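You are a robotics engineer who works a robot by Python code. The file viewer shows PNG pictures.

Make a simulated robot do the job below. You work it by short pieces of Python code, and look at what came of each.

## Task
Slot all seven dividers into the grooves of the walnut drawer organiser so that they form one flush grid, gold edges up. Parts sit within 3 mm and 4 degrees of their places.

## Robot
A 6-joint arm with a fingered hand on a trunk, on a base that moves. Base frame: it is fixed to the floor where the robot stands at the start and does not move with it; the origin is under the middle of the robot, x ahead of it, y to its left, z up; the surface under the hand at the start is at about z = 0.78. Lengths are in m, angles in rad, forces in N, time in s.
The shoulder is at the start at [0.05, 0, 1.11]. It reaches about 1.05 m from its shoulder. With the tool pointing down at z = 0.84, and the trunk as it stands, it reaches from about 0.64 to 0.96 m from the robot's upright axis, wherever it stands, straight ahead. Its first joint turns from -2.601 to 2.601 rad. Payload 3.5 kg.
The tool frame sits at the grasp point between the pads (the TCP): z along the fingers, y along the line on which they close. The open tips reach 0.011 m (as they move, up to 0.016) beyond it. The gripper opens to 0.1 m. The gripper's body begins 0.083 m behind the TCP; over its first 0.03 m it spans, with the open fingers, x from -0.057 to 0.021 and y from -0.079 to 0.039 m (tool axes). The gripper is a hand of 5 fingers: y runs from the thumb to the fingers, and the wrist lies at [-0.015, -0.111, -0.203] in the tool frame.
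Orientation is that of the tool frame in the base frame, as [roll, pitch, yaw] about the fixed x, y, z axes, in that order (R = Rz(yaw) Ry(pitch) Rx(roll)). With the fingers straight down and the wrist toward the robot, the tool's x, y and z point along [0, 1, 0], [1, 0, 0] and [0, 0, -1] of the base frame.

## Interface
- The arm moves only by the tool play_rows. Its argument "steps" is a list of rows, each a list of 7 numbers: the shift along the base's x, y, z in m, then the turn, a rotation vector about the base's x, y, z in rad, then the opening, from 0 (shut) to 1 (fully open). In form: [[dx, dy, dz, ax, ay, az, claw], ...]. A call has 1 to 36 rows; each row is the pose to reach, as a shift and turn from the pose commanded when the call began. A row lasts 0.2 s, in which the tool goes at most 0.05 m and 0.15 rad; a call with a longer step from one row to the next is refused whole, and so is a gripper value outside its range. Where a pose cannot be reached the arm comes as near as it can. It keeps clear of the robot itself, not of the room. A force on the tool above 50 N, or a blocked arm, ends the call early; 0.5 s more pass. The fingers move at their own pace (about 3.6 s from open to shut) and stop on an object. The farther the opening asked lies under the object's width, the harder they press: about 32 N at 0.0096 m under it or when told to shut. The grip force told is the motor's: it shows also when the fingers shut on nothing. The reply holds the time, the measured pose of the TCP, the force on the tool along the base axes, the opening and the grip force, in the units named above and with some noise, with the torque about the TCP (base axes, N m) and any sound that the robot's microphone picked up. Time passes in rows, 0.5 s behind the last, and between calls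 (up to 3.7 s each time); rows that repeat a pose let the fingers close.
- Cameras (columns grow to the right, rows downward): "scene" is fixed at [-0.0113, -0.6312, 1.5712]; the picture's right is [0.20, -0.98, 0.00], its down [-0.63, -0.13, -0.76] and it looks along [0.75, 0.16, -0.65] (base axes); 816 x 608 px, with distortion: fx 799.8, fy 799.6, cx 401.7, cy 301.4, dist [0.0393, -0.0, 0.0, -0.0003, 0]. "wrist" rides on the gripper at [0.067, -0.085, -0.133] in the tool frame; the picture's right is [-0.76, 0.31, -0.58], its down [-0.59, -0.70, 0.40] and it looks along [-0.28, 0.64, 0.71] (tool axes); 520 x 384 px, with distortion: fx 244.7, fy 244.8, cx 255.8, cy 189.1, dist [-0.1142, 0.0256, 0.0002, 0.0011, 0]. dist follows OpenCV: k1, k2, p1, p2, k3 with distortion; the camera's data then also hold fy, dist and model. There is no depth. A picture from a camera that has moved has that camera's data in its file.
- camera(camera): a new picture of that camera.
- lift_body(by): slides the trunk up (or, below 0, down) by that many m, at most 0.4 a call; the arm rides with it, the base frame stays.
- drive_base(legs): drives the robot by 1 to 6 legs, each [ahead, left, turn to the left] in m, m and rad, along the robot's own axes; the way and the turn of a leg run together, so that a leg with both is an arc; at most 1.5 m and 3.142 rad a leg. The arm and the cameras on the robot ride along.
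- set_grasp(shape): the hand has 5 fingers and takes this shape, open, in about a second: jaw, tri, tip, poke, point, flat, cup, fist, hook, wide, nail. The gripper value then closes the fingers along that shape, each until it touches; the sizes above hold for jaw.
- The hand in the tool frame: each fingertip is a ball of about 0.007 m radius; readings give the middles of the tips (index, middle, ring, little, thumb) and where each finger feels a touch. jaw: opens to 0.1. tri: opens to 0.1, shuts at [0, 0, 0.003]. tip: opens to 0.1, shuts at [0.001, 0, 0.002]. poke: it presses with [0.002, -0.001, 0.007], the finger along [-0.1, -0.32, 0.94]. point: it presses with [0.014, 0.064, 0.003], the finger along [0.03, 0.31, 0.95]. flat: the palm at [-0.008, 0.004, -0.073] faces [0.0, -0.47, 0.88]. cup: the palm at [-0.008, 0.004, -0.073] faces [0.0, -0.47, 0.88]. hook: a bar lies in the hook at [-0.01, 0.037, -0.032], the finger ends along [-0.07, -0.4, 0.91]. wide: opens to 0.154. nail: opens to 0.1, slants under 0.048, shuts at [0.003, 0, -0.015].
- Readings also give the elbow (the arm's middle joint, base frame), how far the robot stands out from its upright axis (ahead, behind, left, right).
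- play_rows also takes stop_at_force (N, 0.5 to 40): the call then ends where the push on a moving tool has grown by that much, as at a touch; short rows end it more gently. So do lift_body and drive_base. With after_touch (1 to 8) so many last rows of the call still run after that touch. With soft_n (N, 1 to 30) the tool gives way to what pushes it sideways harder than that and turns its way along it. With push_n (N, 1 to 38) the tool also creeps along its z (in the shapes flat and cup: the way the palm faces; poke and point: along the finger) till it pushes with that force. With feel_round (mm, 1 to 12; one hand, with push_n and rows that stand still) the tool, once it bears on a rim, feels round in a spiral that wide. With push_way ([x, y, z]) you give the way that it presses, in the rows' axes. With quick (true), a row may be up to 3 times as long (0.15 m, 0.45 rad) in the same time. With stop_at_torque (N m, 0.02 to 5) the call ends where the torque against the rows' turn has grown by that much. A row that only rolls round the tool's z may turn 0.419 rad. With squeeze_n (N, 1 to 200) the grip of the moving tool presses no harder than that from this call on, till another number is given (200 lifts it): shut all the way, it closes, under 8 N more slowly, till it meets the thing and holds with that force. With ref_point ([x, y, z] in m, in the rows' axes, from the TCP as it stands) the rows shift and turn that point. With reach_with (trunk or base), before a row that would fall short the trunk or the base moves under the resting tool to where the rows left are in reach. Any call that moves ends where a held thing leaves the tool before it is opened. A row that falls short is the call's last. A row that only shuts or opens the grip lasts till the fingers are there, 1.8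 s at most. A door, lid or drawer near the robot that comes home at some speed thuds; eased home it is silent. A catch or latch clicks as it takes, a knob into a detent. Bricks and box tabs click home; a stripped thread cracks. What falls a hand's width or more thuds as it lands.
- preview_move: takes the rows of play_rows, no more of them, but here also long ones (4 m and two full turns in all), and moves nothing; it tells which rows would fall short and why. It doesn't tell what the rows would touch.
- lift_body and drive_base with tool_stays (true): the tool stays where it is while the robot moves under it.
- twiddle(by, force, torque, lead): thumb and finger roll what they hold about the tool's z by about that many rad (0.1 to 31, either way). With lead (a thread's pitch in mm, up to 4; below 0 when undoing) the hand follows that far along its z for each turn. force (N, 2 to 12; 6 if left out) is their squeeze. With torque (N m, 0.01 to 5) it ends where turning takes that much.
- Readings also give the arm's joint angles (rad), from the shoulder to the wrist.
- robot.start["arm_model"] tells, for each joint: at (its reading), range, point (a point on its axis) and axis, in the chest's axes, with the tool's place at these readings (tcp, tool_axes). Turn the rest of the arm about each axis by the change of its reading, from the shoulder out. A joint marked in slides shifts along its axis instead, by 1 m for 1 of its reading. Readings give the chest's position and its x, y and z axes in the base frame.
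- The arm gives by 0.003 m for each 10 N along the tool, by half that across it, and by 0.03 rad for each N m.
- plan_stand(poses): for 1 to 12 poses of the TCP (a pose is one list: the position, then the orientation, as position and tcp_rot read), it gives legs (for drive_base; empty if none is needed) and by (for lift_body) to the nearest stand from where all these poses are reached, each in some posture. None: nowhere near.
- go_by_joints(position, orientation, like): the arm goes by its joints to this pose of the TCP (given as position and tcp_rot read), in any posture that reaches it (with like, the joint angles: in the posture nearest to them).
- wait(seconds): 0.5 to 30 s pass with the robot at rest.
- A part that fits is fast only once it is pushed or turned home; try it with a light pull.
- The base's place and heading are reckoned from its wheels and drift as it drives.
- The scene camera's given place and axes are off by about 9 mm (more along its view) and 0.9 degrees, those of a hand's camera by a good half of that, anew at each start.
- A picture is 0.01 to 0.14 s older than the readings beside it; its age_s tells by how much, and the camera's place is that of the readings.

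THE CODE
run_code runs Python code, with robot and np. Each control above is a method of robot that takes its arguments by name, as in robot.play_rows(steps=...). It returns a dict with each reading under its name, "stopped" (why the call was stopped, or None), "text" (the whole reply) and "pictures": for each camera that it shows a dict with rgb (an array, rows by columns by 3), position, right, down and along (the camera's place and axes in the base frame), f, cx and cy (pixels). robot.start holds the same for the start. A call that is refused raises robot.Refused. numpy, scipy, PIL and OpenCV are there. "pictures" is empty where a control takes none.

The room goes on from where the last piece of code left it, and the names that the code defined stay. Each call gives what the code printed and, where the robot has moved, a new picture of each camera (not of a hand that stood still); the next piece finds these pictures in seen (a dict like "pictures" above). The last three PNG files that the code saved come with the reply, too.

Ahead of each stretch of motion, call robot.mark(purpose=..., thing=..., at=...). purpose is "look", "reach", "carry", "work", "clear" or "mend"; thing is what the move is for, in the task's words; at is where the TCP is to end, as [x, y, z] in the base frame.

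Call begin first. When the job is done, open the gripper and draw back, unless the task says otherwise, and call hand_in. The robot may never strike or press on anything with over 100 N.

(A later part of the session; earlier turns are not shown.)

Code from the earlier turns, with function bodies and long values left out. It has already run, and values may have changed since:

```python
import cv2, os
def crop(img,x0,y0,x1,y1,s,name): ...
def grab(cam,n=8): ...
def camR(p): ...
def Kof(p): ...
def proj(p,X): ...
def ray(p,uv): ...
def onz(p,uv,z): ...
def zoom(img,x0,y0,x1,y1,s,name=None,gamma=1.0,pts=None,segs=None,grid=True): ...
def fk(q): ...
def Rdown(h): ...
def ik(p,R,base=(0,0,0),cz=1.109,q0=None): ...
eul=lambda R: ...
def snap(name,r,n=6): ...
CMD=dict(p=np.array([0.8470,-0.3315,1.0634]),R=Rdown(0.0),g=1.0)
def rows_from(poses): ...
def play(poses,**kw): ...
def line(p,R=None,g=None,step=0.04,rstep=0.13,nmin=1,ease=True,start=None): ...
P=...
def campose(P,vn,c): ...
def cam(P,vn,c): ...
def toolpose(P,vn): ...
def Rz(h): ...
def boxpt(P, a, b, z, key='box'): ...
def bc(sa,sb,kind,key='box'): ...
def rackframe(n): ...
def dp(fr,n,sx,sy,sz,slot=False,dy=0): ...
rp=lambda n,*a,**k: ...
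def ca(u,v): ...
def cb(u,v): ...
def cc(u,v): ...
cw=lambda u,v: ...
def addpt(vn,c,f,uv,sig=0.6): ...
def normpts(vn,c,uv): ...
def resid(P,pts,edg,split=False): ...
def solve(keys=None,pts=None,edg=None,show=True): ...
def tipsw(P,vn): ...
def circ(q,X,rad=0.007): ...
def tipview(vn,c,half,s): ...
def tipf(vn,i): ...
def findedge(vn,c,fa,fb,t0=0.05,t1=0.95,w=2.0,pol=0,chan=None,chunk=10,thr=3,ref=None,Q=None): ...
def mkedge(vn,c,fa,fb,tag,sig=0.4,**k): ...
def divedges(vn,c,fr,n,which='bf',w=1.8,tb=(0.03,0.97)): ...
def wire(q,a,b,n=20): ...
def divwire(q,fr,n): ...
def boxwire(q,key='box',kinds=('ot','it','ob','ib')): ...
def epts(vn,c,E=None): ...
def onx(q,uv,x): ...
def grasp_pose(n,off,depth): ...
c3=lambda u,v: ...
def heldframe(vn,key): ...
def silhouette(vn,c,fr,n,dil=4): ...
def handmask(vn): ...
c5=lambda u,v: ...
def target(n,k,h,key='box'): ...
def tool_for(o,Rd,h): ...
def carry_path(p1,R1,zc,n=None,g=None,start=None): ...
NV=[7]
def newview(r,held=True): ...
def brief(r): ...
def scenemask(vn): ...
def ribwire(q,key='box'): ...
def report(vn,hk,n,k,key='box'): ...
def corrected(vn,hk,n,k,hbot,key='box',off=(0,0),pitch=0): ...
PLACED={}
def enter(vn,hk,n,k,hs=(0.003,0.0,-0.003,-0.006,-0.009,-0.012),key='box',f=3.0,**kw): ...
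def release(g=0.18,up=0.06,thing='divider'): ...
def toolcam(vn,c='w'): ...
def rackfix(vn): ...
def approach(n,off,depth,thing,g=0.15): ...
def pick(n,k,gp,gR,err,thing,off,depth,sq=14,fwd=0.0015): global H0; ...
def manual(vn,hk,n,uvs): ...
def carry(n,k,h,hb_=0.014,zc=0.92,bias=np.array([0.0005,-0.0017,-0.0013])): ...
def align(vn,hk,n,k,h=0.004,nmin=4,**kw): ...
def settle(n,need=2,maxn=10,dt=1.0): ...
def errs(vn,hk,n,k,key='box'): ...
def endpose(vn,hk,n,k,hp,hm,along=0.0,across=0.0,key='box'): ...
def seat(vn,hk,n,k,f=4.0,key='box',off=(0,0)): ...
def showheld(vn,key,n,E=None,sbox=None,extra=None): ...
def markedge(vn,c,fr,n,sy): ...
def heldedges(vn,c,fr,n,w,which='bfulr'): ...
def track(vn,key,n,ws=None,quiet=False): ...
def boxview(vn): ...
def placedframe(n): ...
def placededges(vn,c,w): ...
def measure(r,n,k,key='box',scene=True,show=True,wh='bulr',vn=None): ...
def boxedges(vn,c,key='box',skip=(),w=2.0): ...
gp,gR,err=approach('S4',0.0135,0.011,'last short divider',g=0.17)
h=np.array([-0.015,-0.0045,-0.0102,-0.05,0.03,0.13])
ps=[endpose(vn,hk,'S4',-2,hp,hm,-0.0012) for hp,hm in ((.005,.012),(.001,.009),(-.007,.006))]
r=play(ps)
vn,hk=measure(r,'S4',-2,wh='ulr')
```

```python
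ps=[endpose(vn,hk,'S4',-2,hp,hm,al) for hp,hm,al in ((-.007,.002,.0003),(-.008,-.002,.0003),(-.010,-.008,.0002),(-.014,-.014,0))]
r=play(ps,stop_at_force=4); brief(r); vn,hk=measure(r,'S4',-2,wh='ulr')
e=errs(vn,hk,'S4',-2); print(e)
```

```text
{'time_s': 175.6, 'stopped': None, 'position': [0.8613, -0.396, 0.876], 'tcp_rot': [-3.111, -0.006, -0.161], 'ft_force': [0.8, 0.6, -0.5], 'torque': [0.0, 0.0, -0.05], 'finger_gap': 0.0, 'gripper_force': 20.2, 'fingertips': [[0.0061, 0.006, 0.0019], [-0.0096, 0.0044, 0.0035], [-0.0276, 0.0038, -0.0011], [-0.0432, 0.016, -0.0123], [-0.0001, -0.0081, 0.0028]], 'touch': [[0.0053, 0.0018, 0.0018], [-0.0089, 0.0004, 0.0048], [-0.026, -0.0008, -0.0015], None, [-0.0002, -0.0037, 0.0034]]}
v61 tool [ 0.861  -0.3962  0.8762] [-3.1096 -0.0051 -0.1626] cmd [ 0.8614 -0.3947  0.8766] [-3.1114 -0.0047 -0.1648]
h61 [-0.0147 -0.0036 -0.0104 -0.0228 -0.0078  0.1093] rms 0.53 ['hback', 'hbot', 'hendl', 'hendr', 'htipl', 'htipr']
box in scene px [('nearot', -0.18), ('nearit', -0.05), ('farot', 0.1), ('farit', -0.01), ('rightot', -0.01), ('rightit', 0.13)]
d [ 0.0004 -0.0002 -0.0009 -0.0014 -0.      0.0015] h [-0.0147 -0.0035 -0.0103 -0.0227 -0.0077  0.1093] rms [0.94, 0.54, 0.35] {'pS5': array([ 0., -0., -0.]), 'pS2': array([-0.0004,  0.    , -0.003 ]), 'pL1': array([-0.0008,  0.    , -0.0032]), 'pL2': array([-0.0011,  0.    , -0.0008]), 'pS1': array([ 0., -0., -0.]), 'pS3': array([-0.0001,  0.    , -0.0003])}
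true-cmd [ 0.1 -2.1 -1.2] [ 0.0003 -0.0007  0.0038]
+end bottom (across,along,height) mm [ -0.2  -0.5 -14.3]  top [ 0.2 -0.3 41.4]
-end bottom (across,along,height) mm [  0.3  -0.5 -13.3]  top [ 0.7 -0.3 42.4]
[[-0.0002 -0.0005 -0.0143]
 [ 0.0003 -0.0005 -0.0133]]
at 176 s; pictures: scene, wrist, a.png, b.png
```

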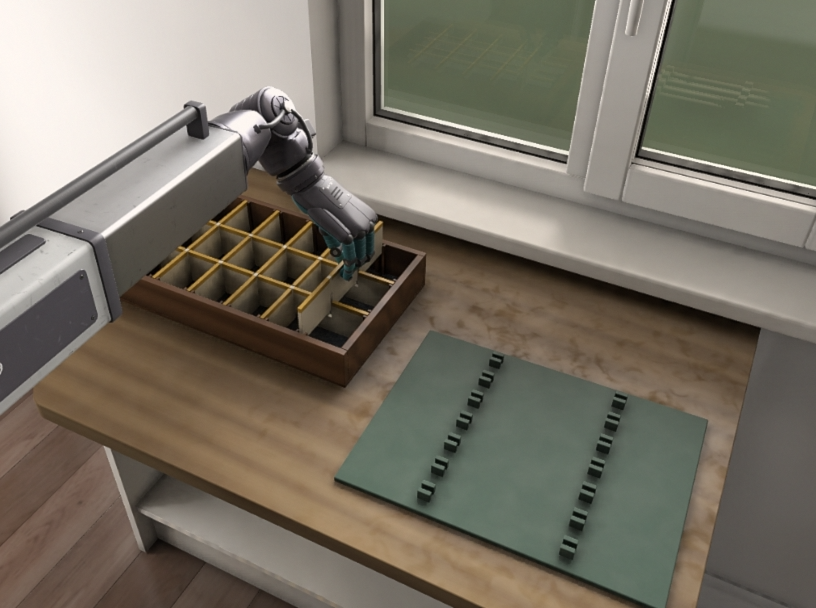

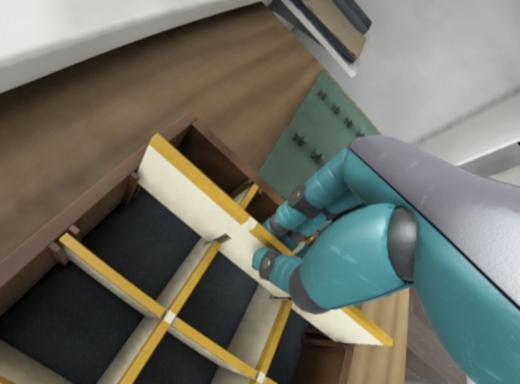

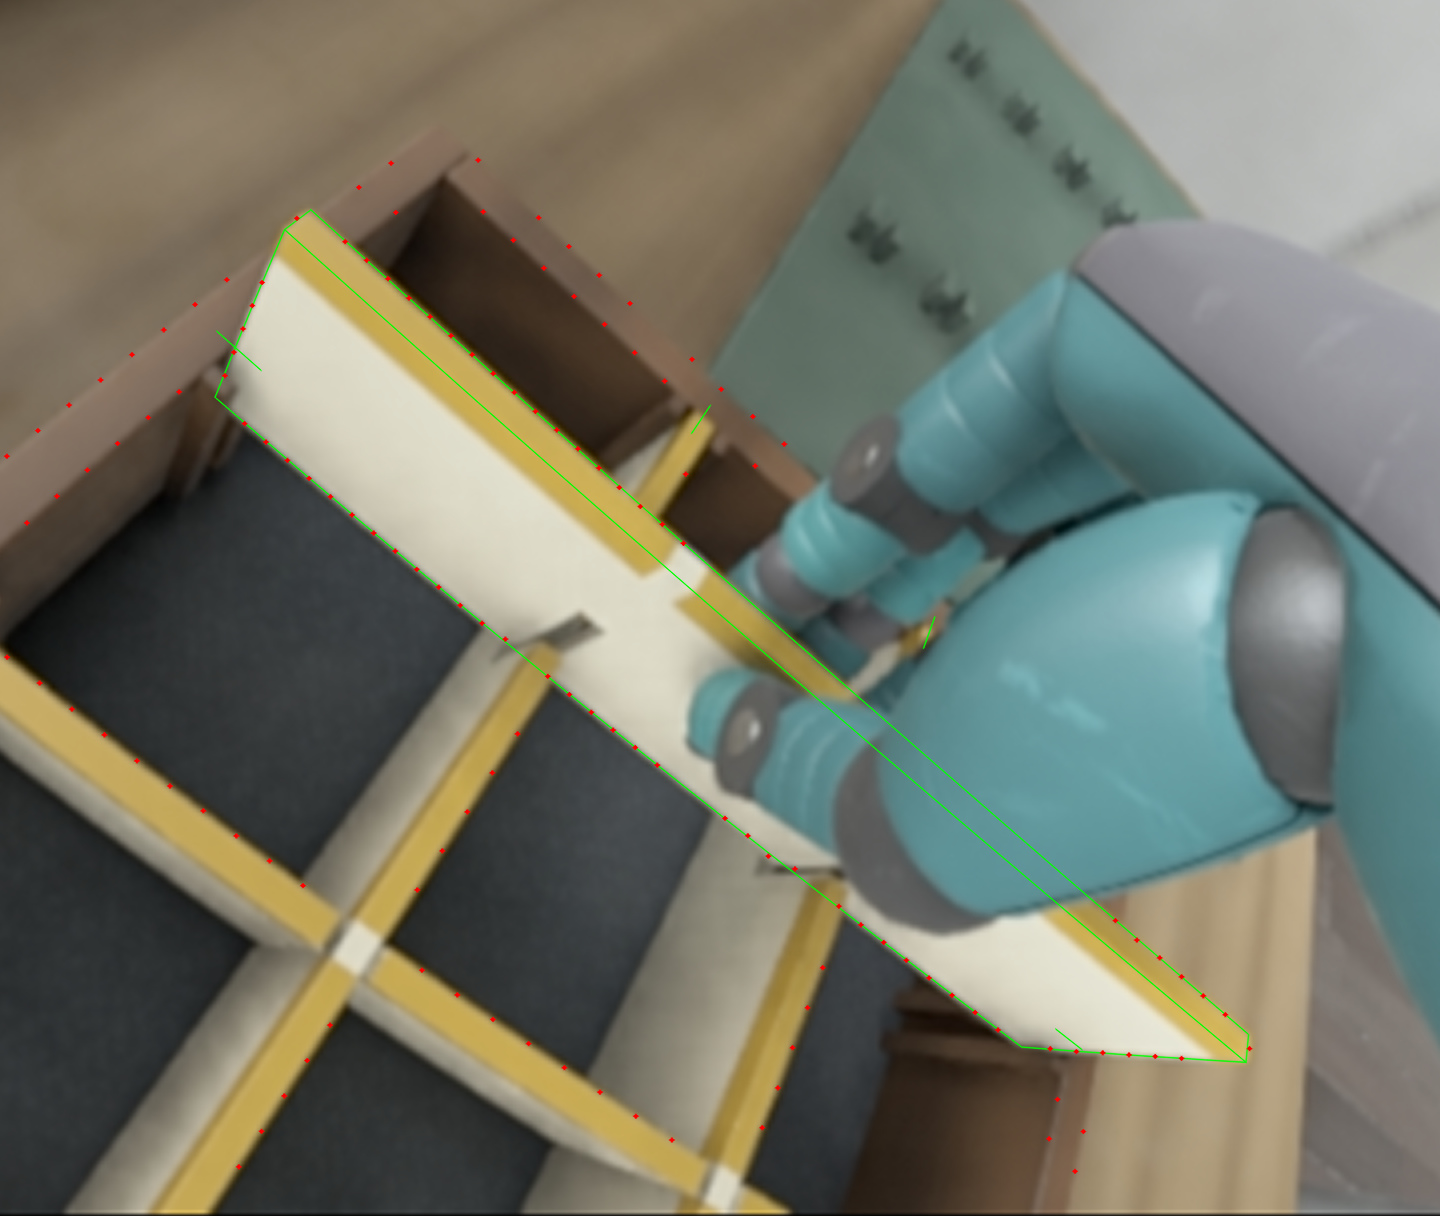

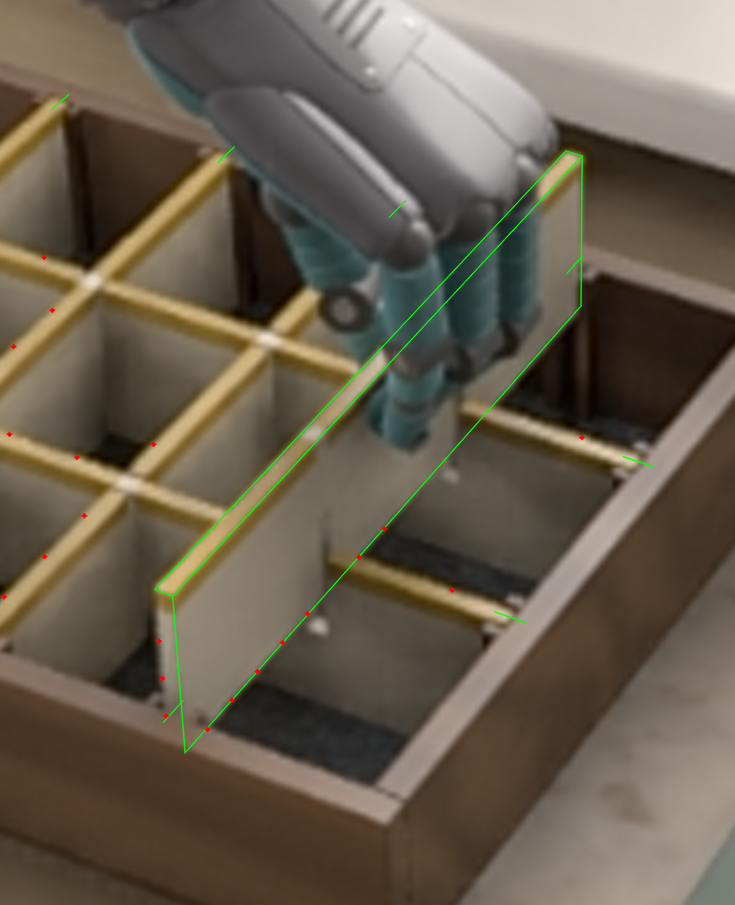

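```python
vn,hk=seat(vn,hk,'S4',-2,f=5.0)
```

```text
STOPPED stopped in row 9: the force on the tool changed by as much as was asked; the commanded pose now lies on the row's line, as far along as the tool got
{'time_s': 178.7, 'stopped': "stopped in row 9: the force on the tool changed by as much as was asked; the commanded pose now lies on the row's line, as far along as the tool got", 'position': [0.863, -0.3961, 0.8348], 'tcp_rot': [-3.117, -0.01, -0.165], 'ft_force': [-0.2, -0.6, 0.8], 'torque': [0.05, -0.04, -0.04], 'finger_gap': 0.0, 'gripper_force': 20.0, 'fingertips': [[0.0061, 0.006, 0.0019], [-0.0092, 0.0043, 0.003], [-0.0276, 0.0038, -0.0011], [-0.0432, 0.016, -0.0123], [-0.0001, -0.0081, 0.0028]], 'touch': [[0.0072, 0.0019, 0.0017], [-0.0091, 0.001, 0.004], [-0.0258, -0.0013, -0.0018], None, [-0.0007, -0.0026, 0.0025]]}
>> ["stopped in row 9: the force on the tool changed by as much as was asked; the commanded pose now lies on the row's line, as far along as the tool got"]
v62 tool [ 0.8619 -0.3963  0.8342] [-3.1173 -0.0083 -0.165 ] cmd [ 0.8618 -0.3944  0.8356] [-3.1197 -0.0083 -0.1671]
+end bottom (across,along,height) mm [ -0.1  -0.  -55.1]  top [0.  0.  0.6]
-end bottom (across,along,height) mm [ -0.4  -0.  -55. ]  top [-0.3  0.   0.7]
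at 179 s; pictures: scene, wrist, a.png, b.png
```

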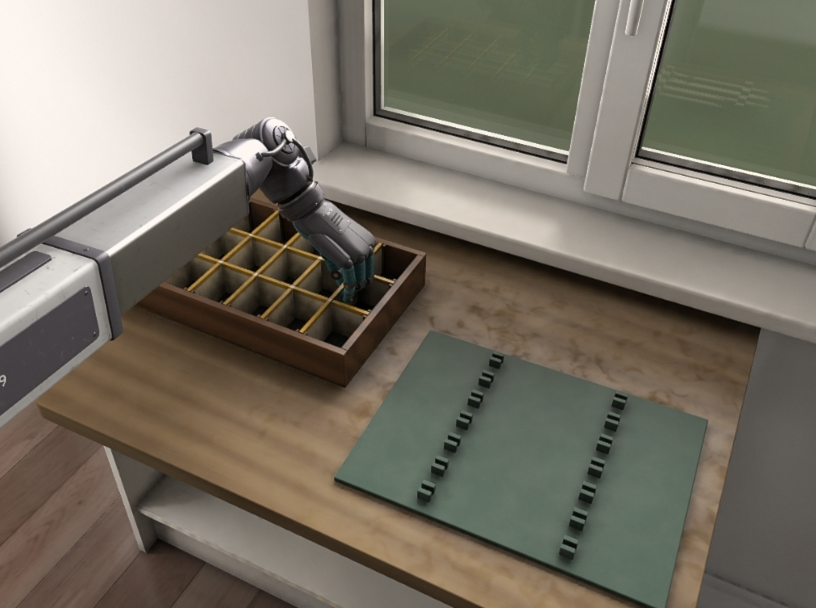

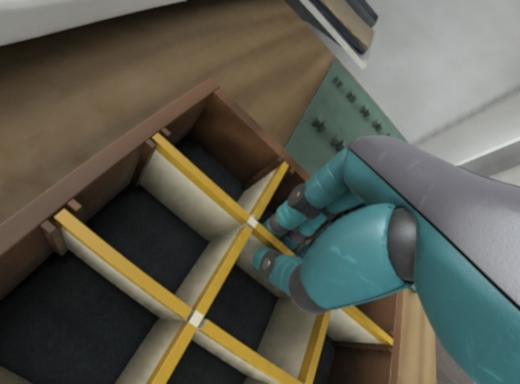

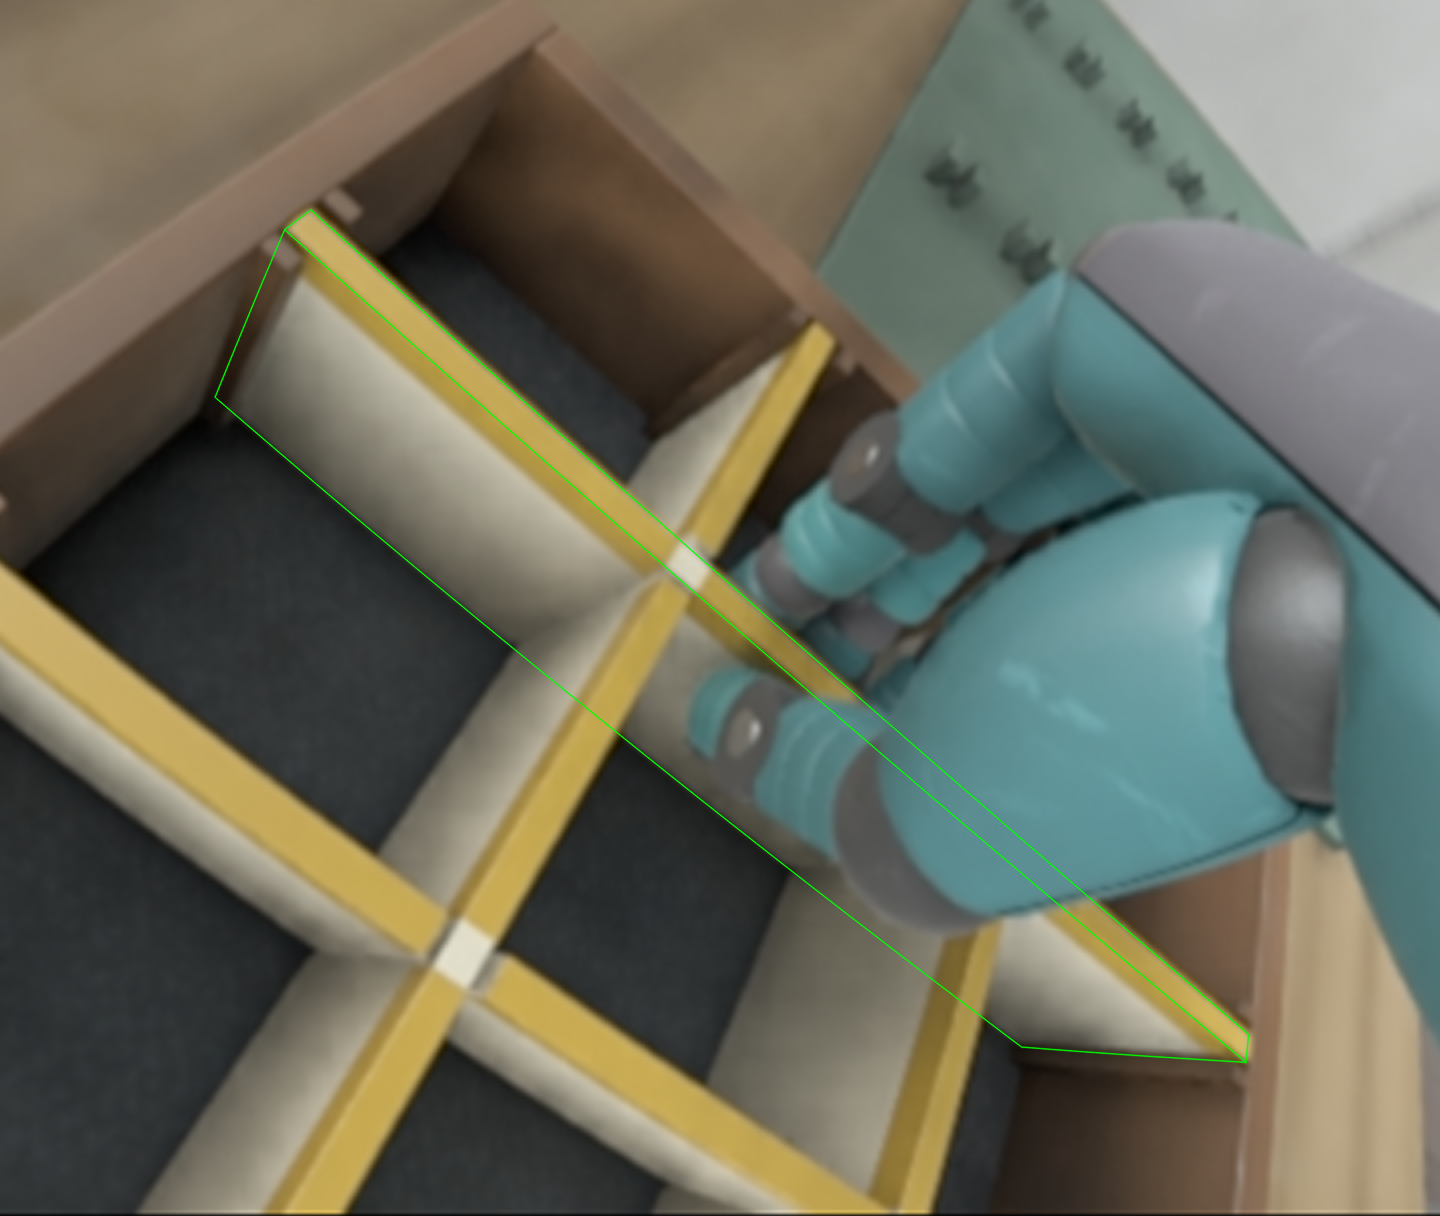

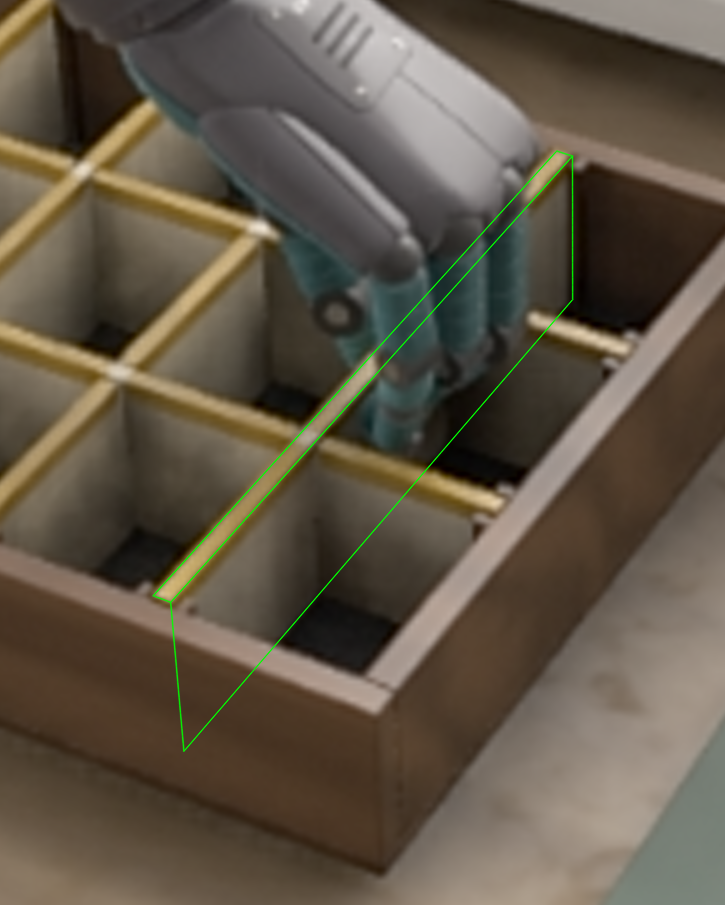

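```python
PLACED['S4']=-2
r=release(g=0.17,up=0.045,thing='last short divider')
brief(r)
if r['stopped'] is None:
    tgt=CMD['p']+np.array([-0.04,0.03,0.17])
    robot.mark(purpose='clear',thing='drawer organiser',at=[float(x) for x in tgt])
    r=play(line(tgt,g=1.0,nmin=14)); brief(r)
vn,_=newview(r,False); boxview(vn)
```

```text
{'time_s': 181.1, 'stopped': None, 'position': [0.8617, -0.3948, 0.8793], 'tcp_rot': [-3.117, -0.01, -0.165], 'ft_force': [1.0, -0.7, -0.2], 'torque': [0.06, -0.03, 0.01], 'finger_gap': 0.0175, 'gripper_force': 0.1, 'fingertips': [[0.0052, 0.0159, 0.0031], [-0.0105, 0.0173, 0.0032], [-0.0282, 0.016, 0.0], [-0.0421, 0.0185, -0.0109], [0.0, -0.0169, 0.003]]}
{'time_s': 181.1, 'stopped': None, 'position': [0.8617, -0.3948, 0.8793], 'tcp_rot': [-3.117, -0.01, -0.165], 'ft_force': [1.0, -0.7, -0.2], 'torque': [0.06, -0.03, 0.01], 'finger_gap': 0.0175, 'gripper_force': 0.1, 'fingertips': [[0.0052, 0.0159, 0.0031], [-0.0105, 0.0173, 0.0032], [-0.0282, 0.016, 0.0], [-0.0421, 0.0185, -0.0109], [0.0, -0.0169, 0.003]]}
{'time_s': 184.2, 'stopped': None, 'position': [0.8229, -0.3662, 1.0482], 'tcp_rot': [-3.116, -0.01, -0.162], 'ft_force': [-0.5, -0.3, -0.2], 'torque': [0.03, 0.0, -0.05], 'finger_gap': 0.0997, 'gripper_force': 0.1, 'fingertips': [[0.0059, 0.0549, 0.0], [-0.0105, 0.0568, 0.0039], [-0.0281, 0.059, 0.0005], [-0.0435, 0.0544, -0.0215], [0.0, -0.0582, 0.0028]]}
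v63 tool [ 0.8231 -0.3669  1.0491] [-3.1185 -0.0097 -0.162 ] cmd [ 0.8218 -0.3644  1.0506] [-3.1197 -0.0083 -0.1671]
at 184 s; pictures: scene, wrist, b.png
```

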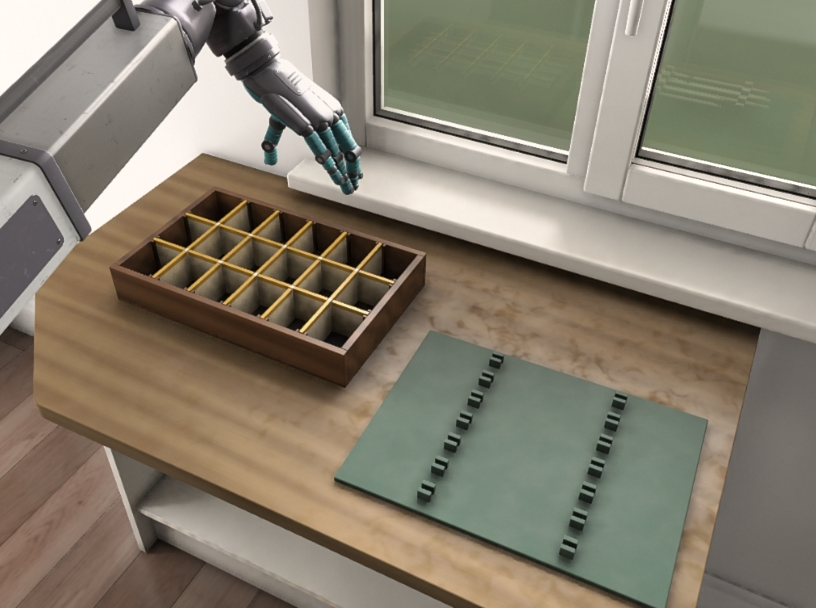

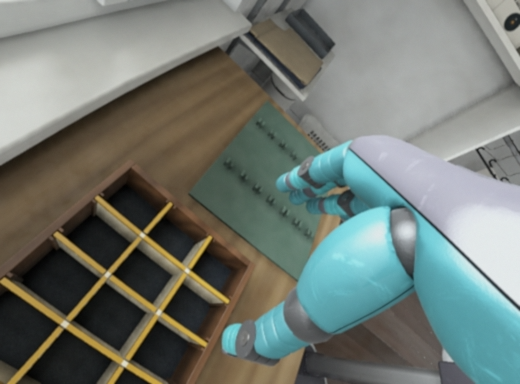

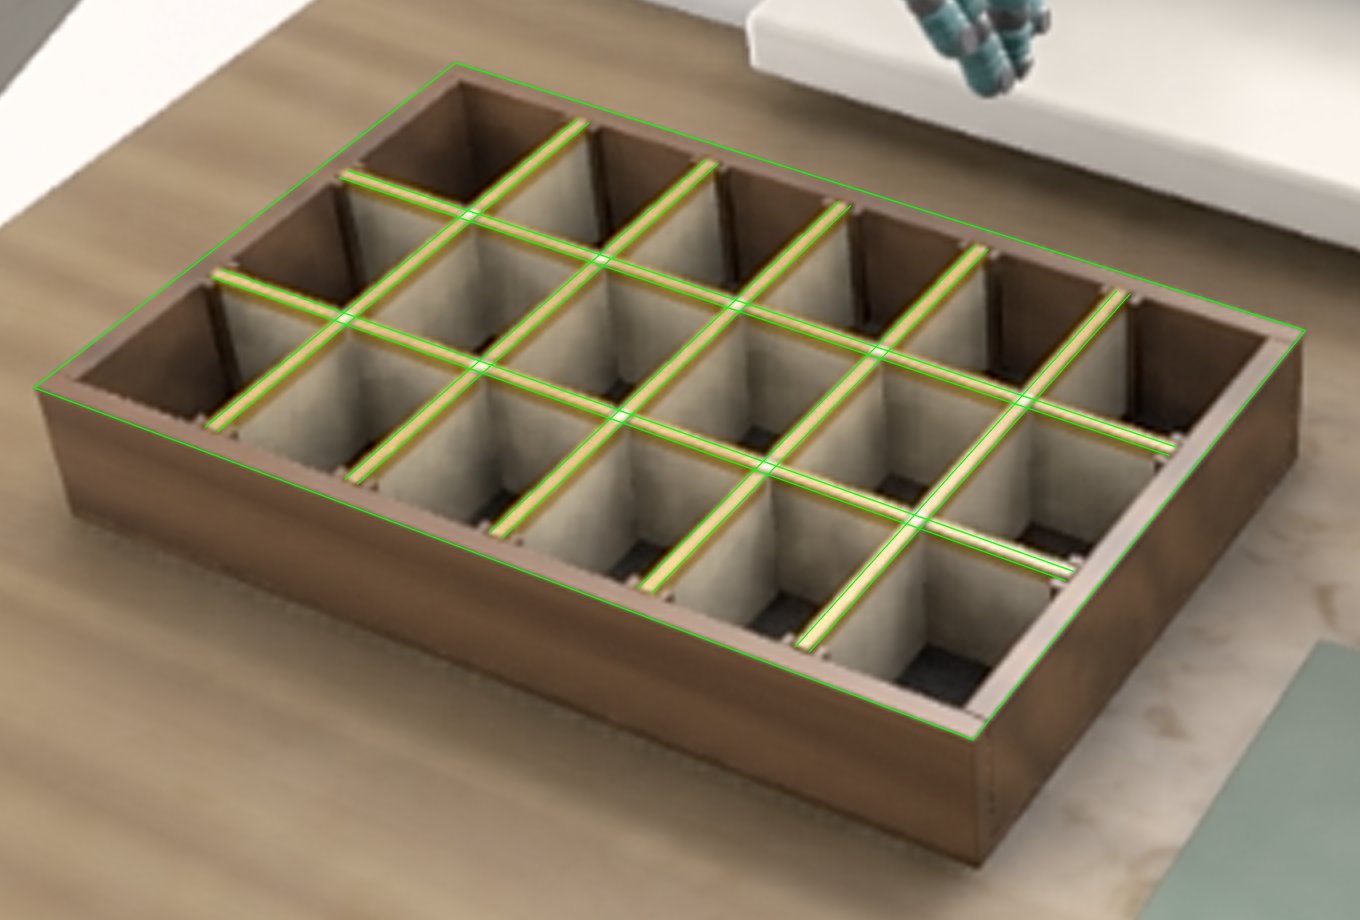

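```python
import inspect, cv2
from PIL import Image
ims=[robot.camera(camera='scene')['pictures']['scene']['rgb'].astype(float) for _ in range(6)]
im=np.mean(ims,0).clip(0,255).astype(np.uint8)
Image.fromarray(cv2.resize(im[175:395,100:440],None,fx=4,fy=4,interpolation=cv2.INTER_CUBIC)).save('final_scene.png')
ims=[robot.camera(camera='wrist')['pictures']['wrist']['rgb'].astype(float) for _ in range(4)]
iw=np.mean(ims,0).clip(0,255).astype(np.uint8)
Image.fromarray(cv2.resize(iw[150:384,0:270],None,fx=4.5,fy=4.5,interpolation=cv2.INTER_CUBIC)).save('final_wrist.png')
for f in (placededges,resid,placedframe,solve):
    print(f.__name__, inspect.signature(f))
try:
    ob=placededges(vn,'s',1.8)
    print(type(ob), len(ob))
    for o in ob[:2]:
        print({k:(v if not hasattr(v,'shape') else v.shape) for k,v in o.items()} if isinstance(o,dict) else o)
except Exception as ex:
    print('err',ex)
print({k:np.round(v,4) for k,v in P.items() if k.startswith('p') and len(k)==3})
```

```text
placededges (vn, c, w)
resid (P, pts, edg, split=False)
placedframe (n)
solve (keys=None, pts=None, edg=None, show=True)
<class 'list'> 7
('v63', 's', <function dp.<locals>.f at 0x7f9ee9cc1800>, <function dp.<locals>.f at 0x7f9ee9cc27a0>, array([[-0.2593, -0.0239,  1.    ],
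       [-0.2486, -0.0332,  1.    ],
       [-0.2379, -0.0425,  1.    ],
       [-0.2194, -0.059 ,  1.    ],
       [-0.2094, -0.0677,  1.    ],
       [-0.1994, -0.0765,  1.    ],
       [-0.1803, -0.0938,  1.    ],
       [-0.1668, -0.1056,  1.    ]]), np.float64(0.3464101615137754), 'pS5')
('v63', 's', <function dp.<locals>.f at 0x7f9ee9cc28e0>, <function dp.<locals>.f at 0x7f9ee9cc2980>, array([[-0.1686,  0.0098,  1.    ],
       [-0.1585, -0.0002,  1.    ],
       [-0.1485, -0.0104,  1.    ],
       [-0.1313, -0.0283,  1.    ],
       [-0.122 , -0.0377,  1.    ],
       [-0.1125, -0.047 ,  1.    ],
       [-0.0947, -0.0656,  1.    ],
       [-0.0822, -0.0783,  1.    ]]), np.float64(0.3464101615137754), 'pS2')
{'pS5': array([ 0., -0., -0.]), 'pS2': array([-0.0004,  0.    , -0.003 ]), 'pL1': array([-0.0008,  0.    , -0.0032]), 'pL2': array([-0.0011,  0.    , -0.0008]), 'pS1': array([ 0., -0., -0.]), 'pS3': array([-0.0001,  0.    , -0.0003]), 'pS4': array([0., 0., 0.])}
at 184 s; pictures: final_scene.png, final_wrist.png
```

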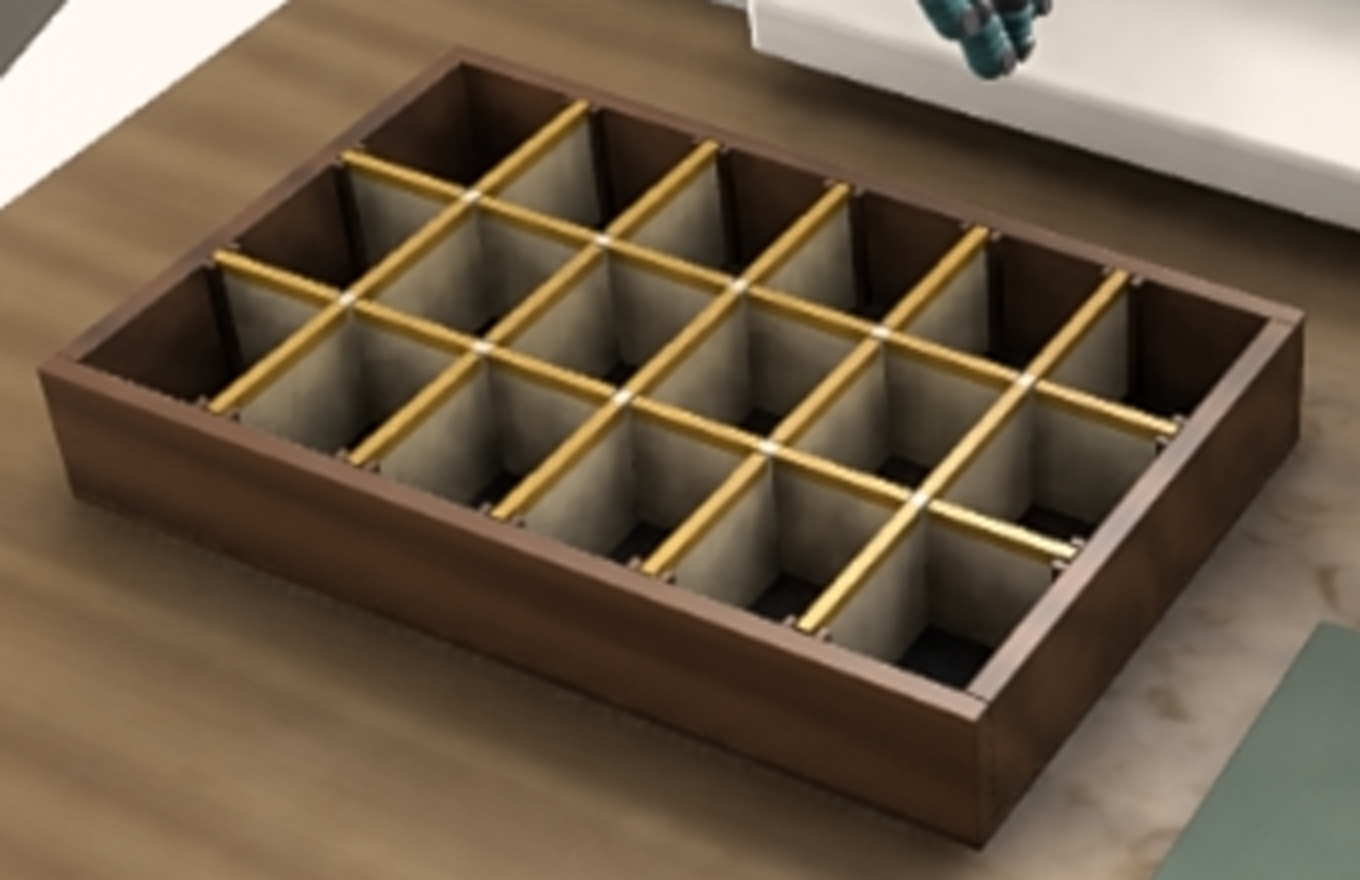

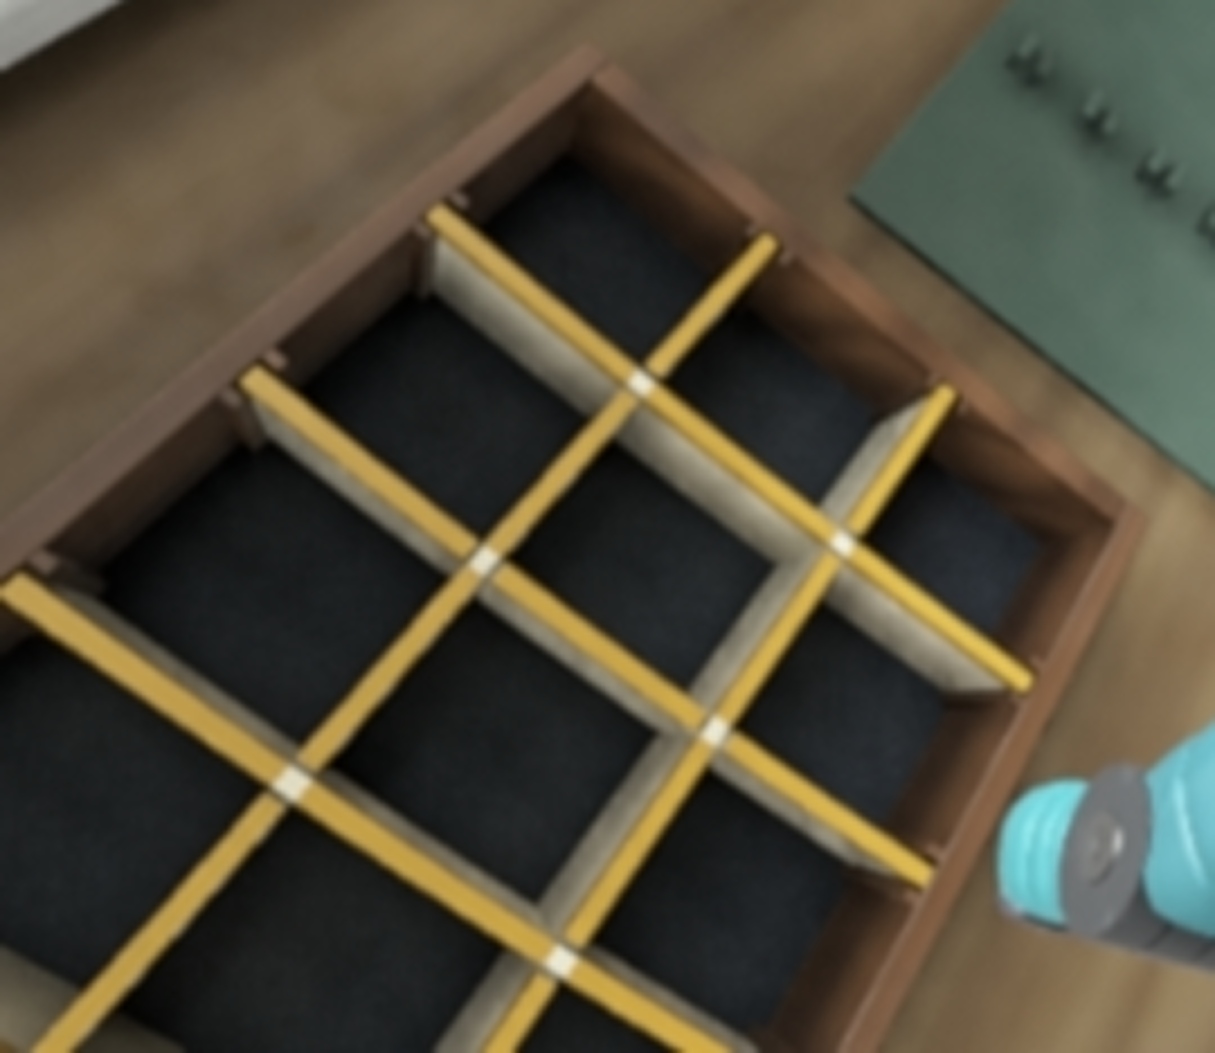

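```python
P0=dict(P)
for n in PLACED: P0['p'+n]=np.zeros(3)
for o in ob:
    rr=np.array(resid(P0,[],[o]))[:len(o[4])]/o[5]
    print(o[6],len(o[4]),'px',np.round(rr,2),' max mm ~',round(float(np.abs(rr).max()*1.25/800*1000),1))
```

```text
pS5 8 px [-4.86 -3.93 -3.14 -3.77 -2.92 -2.47 -4.09 -2.98]  max mm ~ 7.6
pS2 8 px [-5.37 -3.68 -3.46 -4.79 -3.89 -2.42 -4.05 -3.42]  max mm ~ 8.4
pL1 12 px [2.84 1.69 2.39 1.56 2.06 1.33 1.34 0.97 0.97 0.39 1.28 0.78]  max mm ~ 4.4
pL2 12 px [ 1.76  1.03  1.87  0.99  1.35  0.66  0.7   0.37  0.38 -0.2   0.74  0.35]  max mm ~ 2.9
pS1 8 px [-4.81 -3.35 -2.49 -3.84 -3.22 -2.29 -3.89 -3.14]  max mm ~ 7.5
pS3 8 px [-3.79 -2.8  -3.02 -4.14 -3.14 -3.2  -4.52 -3.76]  max mm ~ 7.1
pS4 8 px [-6.96 -5.96 -5.64 -6.52 -5.61 -5.2  -6.75 -6.24]  max mm ~ 10.9
at 184 s; pictures: none, as the robot has not moved
```

```python
import dis
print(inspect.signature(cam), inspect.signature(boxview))
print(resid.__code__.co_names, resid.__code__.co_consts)
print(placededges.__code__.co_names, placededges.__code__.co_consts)
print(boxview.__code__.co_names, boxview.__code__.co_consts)
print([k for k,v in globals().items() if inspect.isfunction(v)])
o=ob[0]
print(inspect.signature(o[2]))
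print(placedframe('S5'))
print(len(resid(P0,[],[o])))
dis.dis(resid)
```

```text
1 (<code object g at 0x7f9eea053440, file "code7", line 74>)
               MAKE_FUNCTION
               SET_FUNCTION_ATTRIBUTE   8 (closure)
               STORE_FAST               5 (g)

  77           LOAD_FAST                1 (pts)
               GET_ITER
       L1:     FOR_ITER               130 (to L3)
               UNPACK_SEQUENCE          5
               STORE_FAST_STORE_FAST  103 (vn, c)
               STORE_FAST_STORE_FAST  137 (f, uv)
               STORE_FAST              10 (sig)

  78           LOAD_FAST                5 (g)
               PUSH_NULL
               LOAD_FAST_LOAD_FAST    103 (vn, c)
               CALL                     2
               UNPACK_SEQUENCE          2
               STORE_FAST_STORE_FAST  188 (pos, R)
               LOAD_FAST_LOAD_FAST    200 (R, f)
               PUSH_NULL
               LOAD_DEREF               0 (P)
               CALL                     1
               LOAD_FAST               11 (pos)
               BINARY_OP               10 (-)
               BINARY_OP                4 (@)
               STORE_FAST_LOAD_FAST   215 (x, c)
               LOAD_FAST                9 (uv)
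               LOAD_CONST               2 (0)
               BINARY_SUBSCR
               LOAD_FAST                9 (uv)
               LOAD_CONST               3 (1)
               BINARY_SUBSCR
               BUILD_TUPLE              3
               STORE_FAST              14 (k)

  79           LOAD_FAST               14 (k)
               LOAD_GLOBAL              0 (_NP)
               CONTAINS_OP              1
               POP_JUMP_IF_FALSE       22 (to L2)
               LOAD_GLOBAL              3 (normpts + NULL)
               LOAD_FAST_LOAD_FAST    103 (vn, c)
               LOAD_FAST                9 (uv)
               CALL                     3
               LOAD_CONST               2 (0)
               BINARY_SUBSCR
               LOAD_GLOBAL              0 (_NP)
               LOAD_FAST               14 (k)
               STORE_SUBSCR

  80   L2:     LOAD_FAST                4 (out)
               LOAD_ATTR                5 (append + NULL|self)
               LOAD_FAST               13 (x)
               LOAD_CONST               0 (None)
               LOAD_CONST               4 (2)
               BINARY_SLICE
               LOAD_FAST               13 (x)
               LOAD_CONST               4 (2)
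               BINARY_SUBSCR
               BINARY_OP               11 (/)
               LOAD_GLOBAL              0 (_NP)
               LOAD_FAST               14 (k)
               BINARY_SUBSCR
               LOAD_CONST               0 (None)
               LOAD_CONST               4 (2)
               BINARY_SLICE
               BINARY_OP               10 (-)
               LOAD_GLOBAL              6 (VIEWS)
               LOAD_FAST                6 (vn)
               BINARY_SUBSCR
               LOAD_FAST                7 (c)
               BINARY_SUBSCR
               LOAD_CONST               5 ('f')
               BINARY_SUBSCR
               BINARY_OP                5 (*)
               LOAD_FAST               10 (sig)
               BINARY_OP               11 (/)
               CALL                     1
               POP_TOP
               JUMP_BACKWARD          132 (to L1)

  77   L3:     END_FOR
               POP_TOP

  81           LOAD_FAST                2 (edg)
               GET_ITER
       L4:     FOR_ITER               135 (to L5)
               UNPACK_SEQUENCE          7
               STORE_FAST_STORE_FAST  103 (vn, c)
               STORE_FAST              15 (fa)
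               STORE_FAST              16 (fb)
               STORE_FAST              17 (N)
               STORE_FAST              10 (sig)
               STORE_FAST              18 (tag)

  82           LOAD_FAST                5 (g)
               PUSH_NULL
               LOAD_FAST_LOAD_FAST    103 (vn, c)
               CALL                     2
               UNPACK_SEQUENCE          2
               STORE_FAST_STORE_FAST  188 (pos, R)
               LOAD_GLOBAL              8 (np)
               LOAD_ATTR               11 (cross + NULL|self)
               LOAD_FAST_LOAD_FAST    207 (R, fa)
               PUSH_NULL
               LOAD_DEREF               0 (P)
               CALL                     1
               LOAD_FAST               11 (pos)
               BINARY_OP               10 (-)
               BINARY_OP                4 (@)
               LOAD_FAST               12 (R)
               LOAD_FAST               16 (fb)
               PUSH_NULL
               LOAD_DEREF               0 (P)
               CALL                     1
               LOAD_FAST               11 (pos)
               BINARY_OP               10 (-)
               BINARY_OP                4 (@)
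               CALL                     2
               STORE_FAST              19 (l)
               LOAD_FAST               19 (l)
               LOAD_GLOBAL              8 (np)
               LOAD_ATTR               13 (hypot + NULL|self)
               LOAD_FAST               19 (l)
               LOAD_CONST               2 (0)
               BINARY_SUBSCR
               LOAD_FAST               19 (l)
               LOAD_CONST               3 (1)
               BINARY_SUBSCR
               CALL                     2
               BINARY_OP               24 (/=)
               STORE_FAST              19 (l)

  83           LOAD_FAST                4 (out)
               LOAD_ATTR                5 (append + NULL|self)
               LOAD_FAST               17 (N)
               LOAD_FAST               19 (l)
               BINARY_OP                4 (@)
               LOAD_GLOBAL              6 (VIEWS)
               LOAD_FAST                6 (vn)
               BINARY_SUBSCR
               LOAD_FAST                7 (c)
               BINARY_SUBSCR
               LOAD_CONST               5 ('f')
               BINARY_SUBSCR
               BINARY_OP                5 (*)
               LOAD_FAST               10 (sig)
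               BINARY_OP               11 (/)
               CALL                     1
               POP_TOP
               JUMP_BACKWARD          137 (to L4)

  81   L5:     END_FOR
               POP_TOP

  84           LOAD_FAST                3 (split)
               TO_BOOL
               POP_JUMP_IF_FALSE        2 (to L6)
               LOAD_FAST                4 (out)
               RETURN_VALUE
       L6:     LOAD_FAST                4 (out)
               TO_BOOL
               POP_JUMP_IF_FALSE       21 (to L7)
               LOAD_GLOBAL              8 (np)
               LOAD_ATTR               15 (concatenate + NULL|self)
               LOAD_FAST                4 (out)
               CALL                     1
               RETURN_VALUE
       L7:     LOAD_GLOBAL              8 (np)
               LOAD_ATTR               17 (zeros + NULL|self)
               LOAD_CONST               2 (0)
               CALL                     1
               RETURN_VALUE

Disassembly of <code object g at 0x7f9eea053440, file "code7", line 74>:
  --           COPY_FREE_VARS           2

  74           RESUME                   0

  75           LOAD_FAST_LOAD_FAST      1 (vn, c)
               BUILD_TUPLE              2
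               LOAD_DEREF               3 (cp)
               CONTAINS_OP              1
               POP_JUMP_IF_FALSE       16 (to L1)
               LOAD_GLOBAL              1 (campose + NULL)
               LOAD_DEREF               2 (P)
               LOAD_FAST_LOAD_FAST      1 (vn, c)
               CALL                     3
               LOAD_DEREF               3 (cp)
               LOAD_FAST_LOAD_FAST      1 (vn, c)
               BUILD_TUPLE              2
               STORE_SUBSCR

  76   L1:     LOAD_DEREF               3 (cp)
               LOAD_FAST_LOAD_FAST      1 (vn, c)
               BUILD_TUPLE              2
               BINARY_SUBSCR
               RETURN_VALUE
at 184 s; pictures: none, as the robot has not moved
```

```python
pos,Rc=campose(P0,vn,'s')
for o in ob:
    rr=np.array(resid(P0,[],[o]))*o[5]
    d=np.linalg.norm((o[2](P0)+o[3](P0))/2-pos)
    print(o[6],'px',np.round(rr,2),' max mm ~',round(float(np.abs(rr).max()*d/800*1000),1))
```

```text
pS5 px [-0.58 -0.47 -0.38 -0.45 -0.35 -0.3  -0.49 -0.36]  max mm ~ 0.9
pS2 px [-0.64 -0.44 -0.41 -0.58 -0.47 -0.29 -0.49 -0.41]  max mm ~ 0.9
pL1 px [0.51 0.3  0.43 0.28 0.37 0.24 0.24 0.17 0.17 0.07 0.23 0.14]  max mm ~ 0.8
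pL2 px [ 0.32  0.19  0.34  0.18  0.24  0.12  0.13  0.07  0.07 -0.04  0.13  0.06]  max mm ~ 0.5
pS1 px [-0.58 -0.4  -0.3  -0.46 -0.39 -0.27 -0.47 -0.38]  max mm ~ 0.9
pS3 px [-0.45 -0.34 -0.36 -0.5  -0.38 -0.38 -0.54 -0.45]  max mm ~ 0.8
pS4 px [-0.84 -0.71 -0.68 -0.78 -0.67 -0.62 -0.81 -0.75]  max mm ~ 1.2
at 184 s; pictures: none, as the robot has not moved
```

Request:
hand_in()

```text
Handed in.
```

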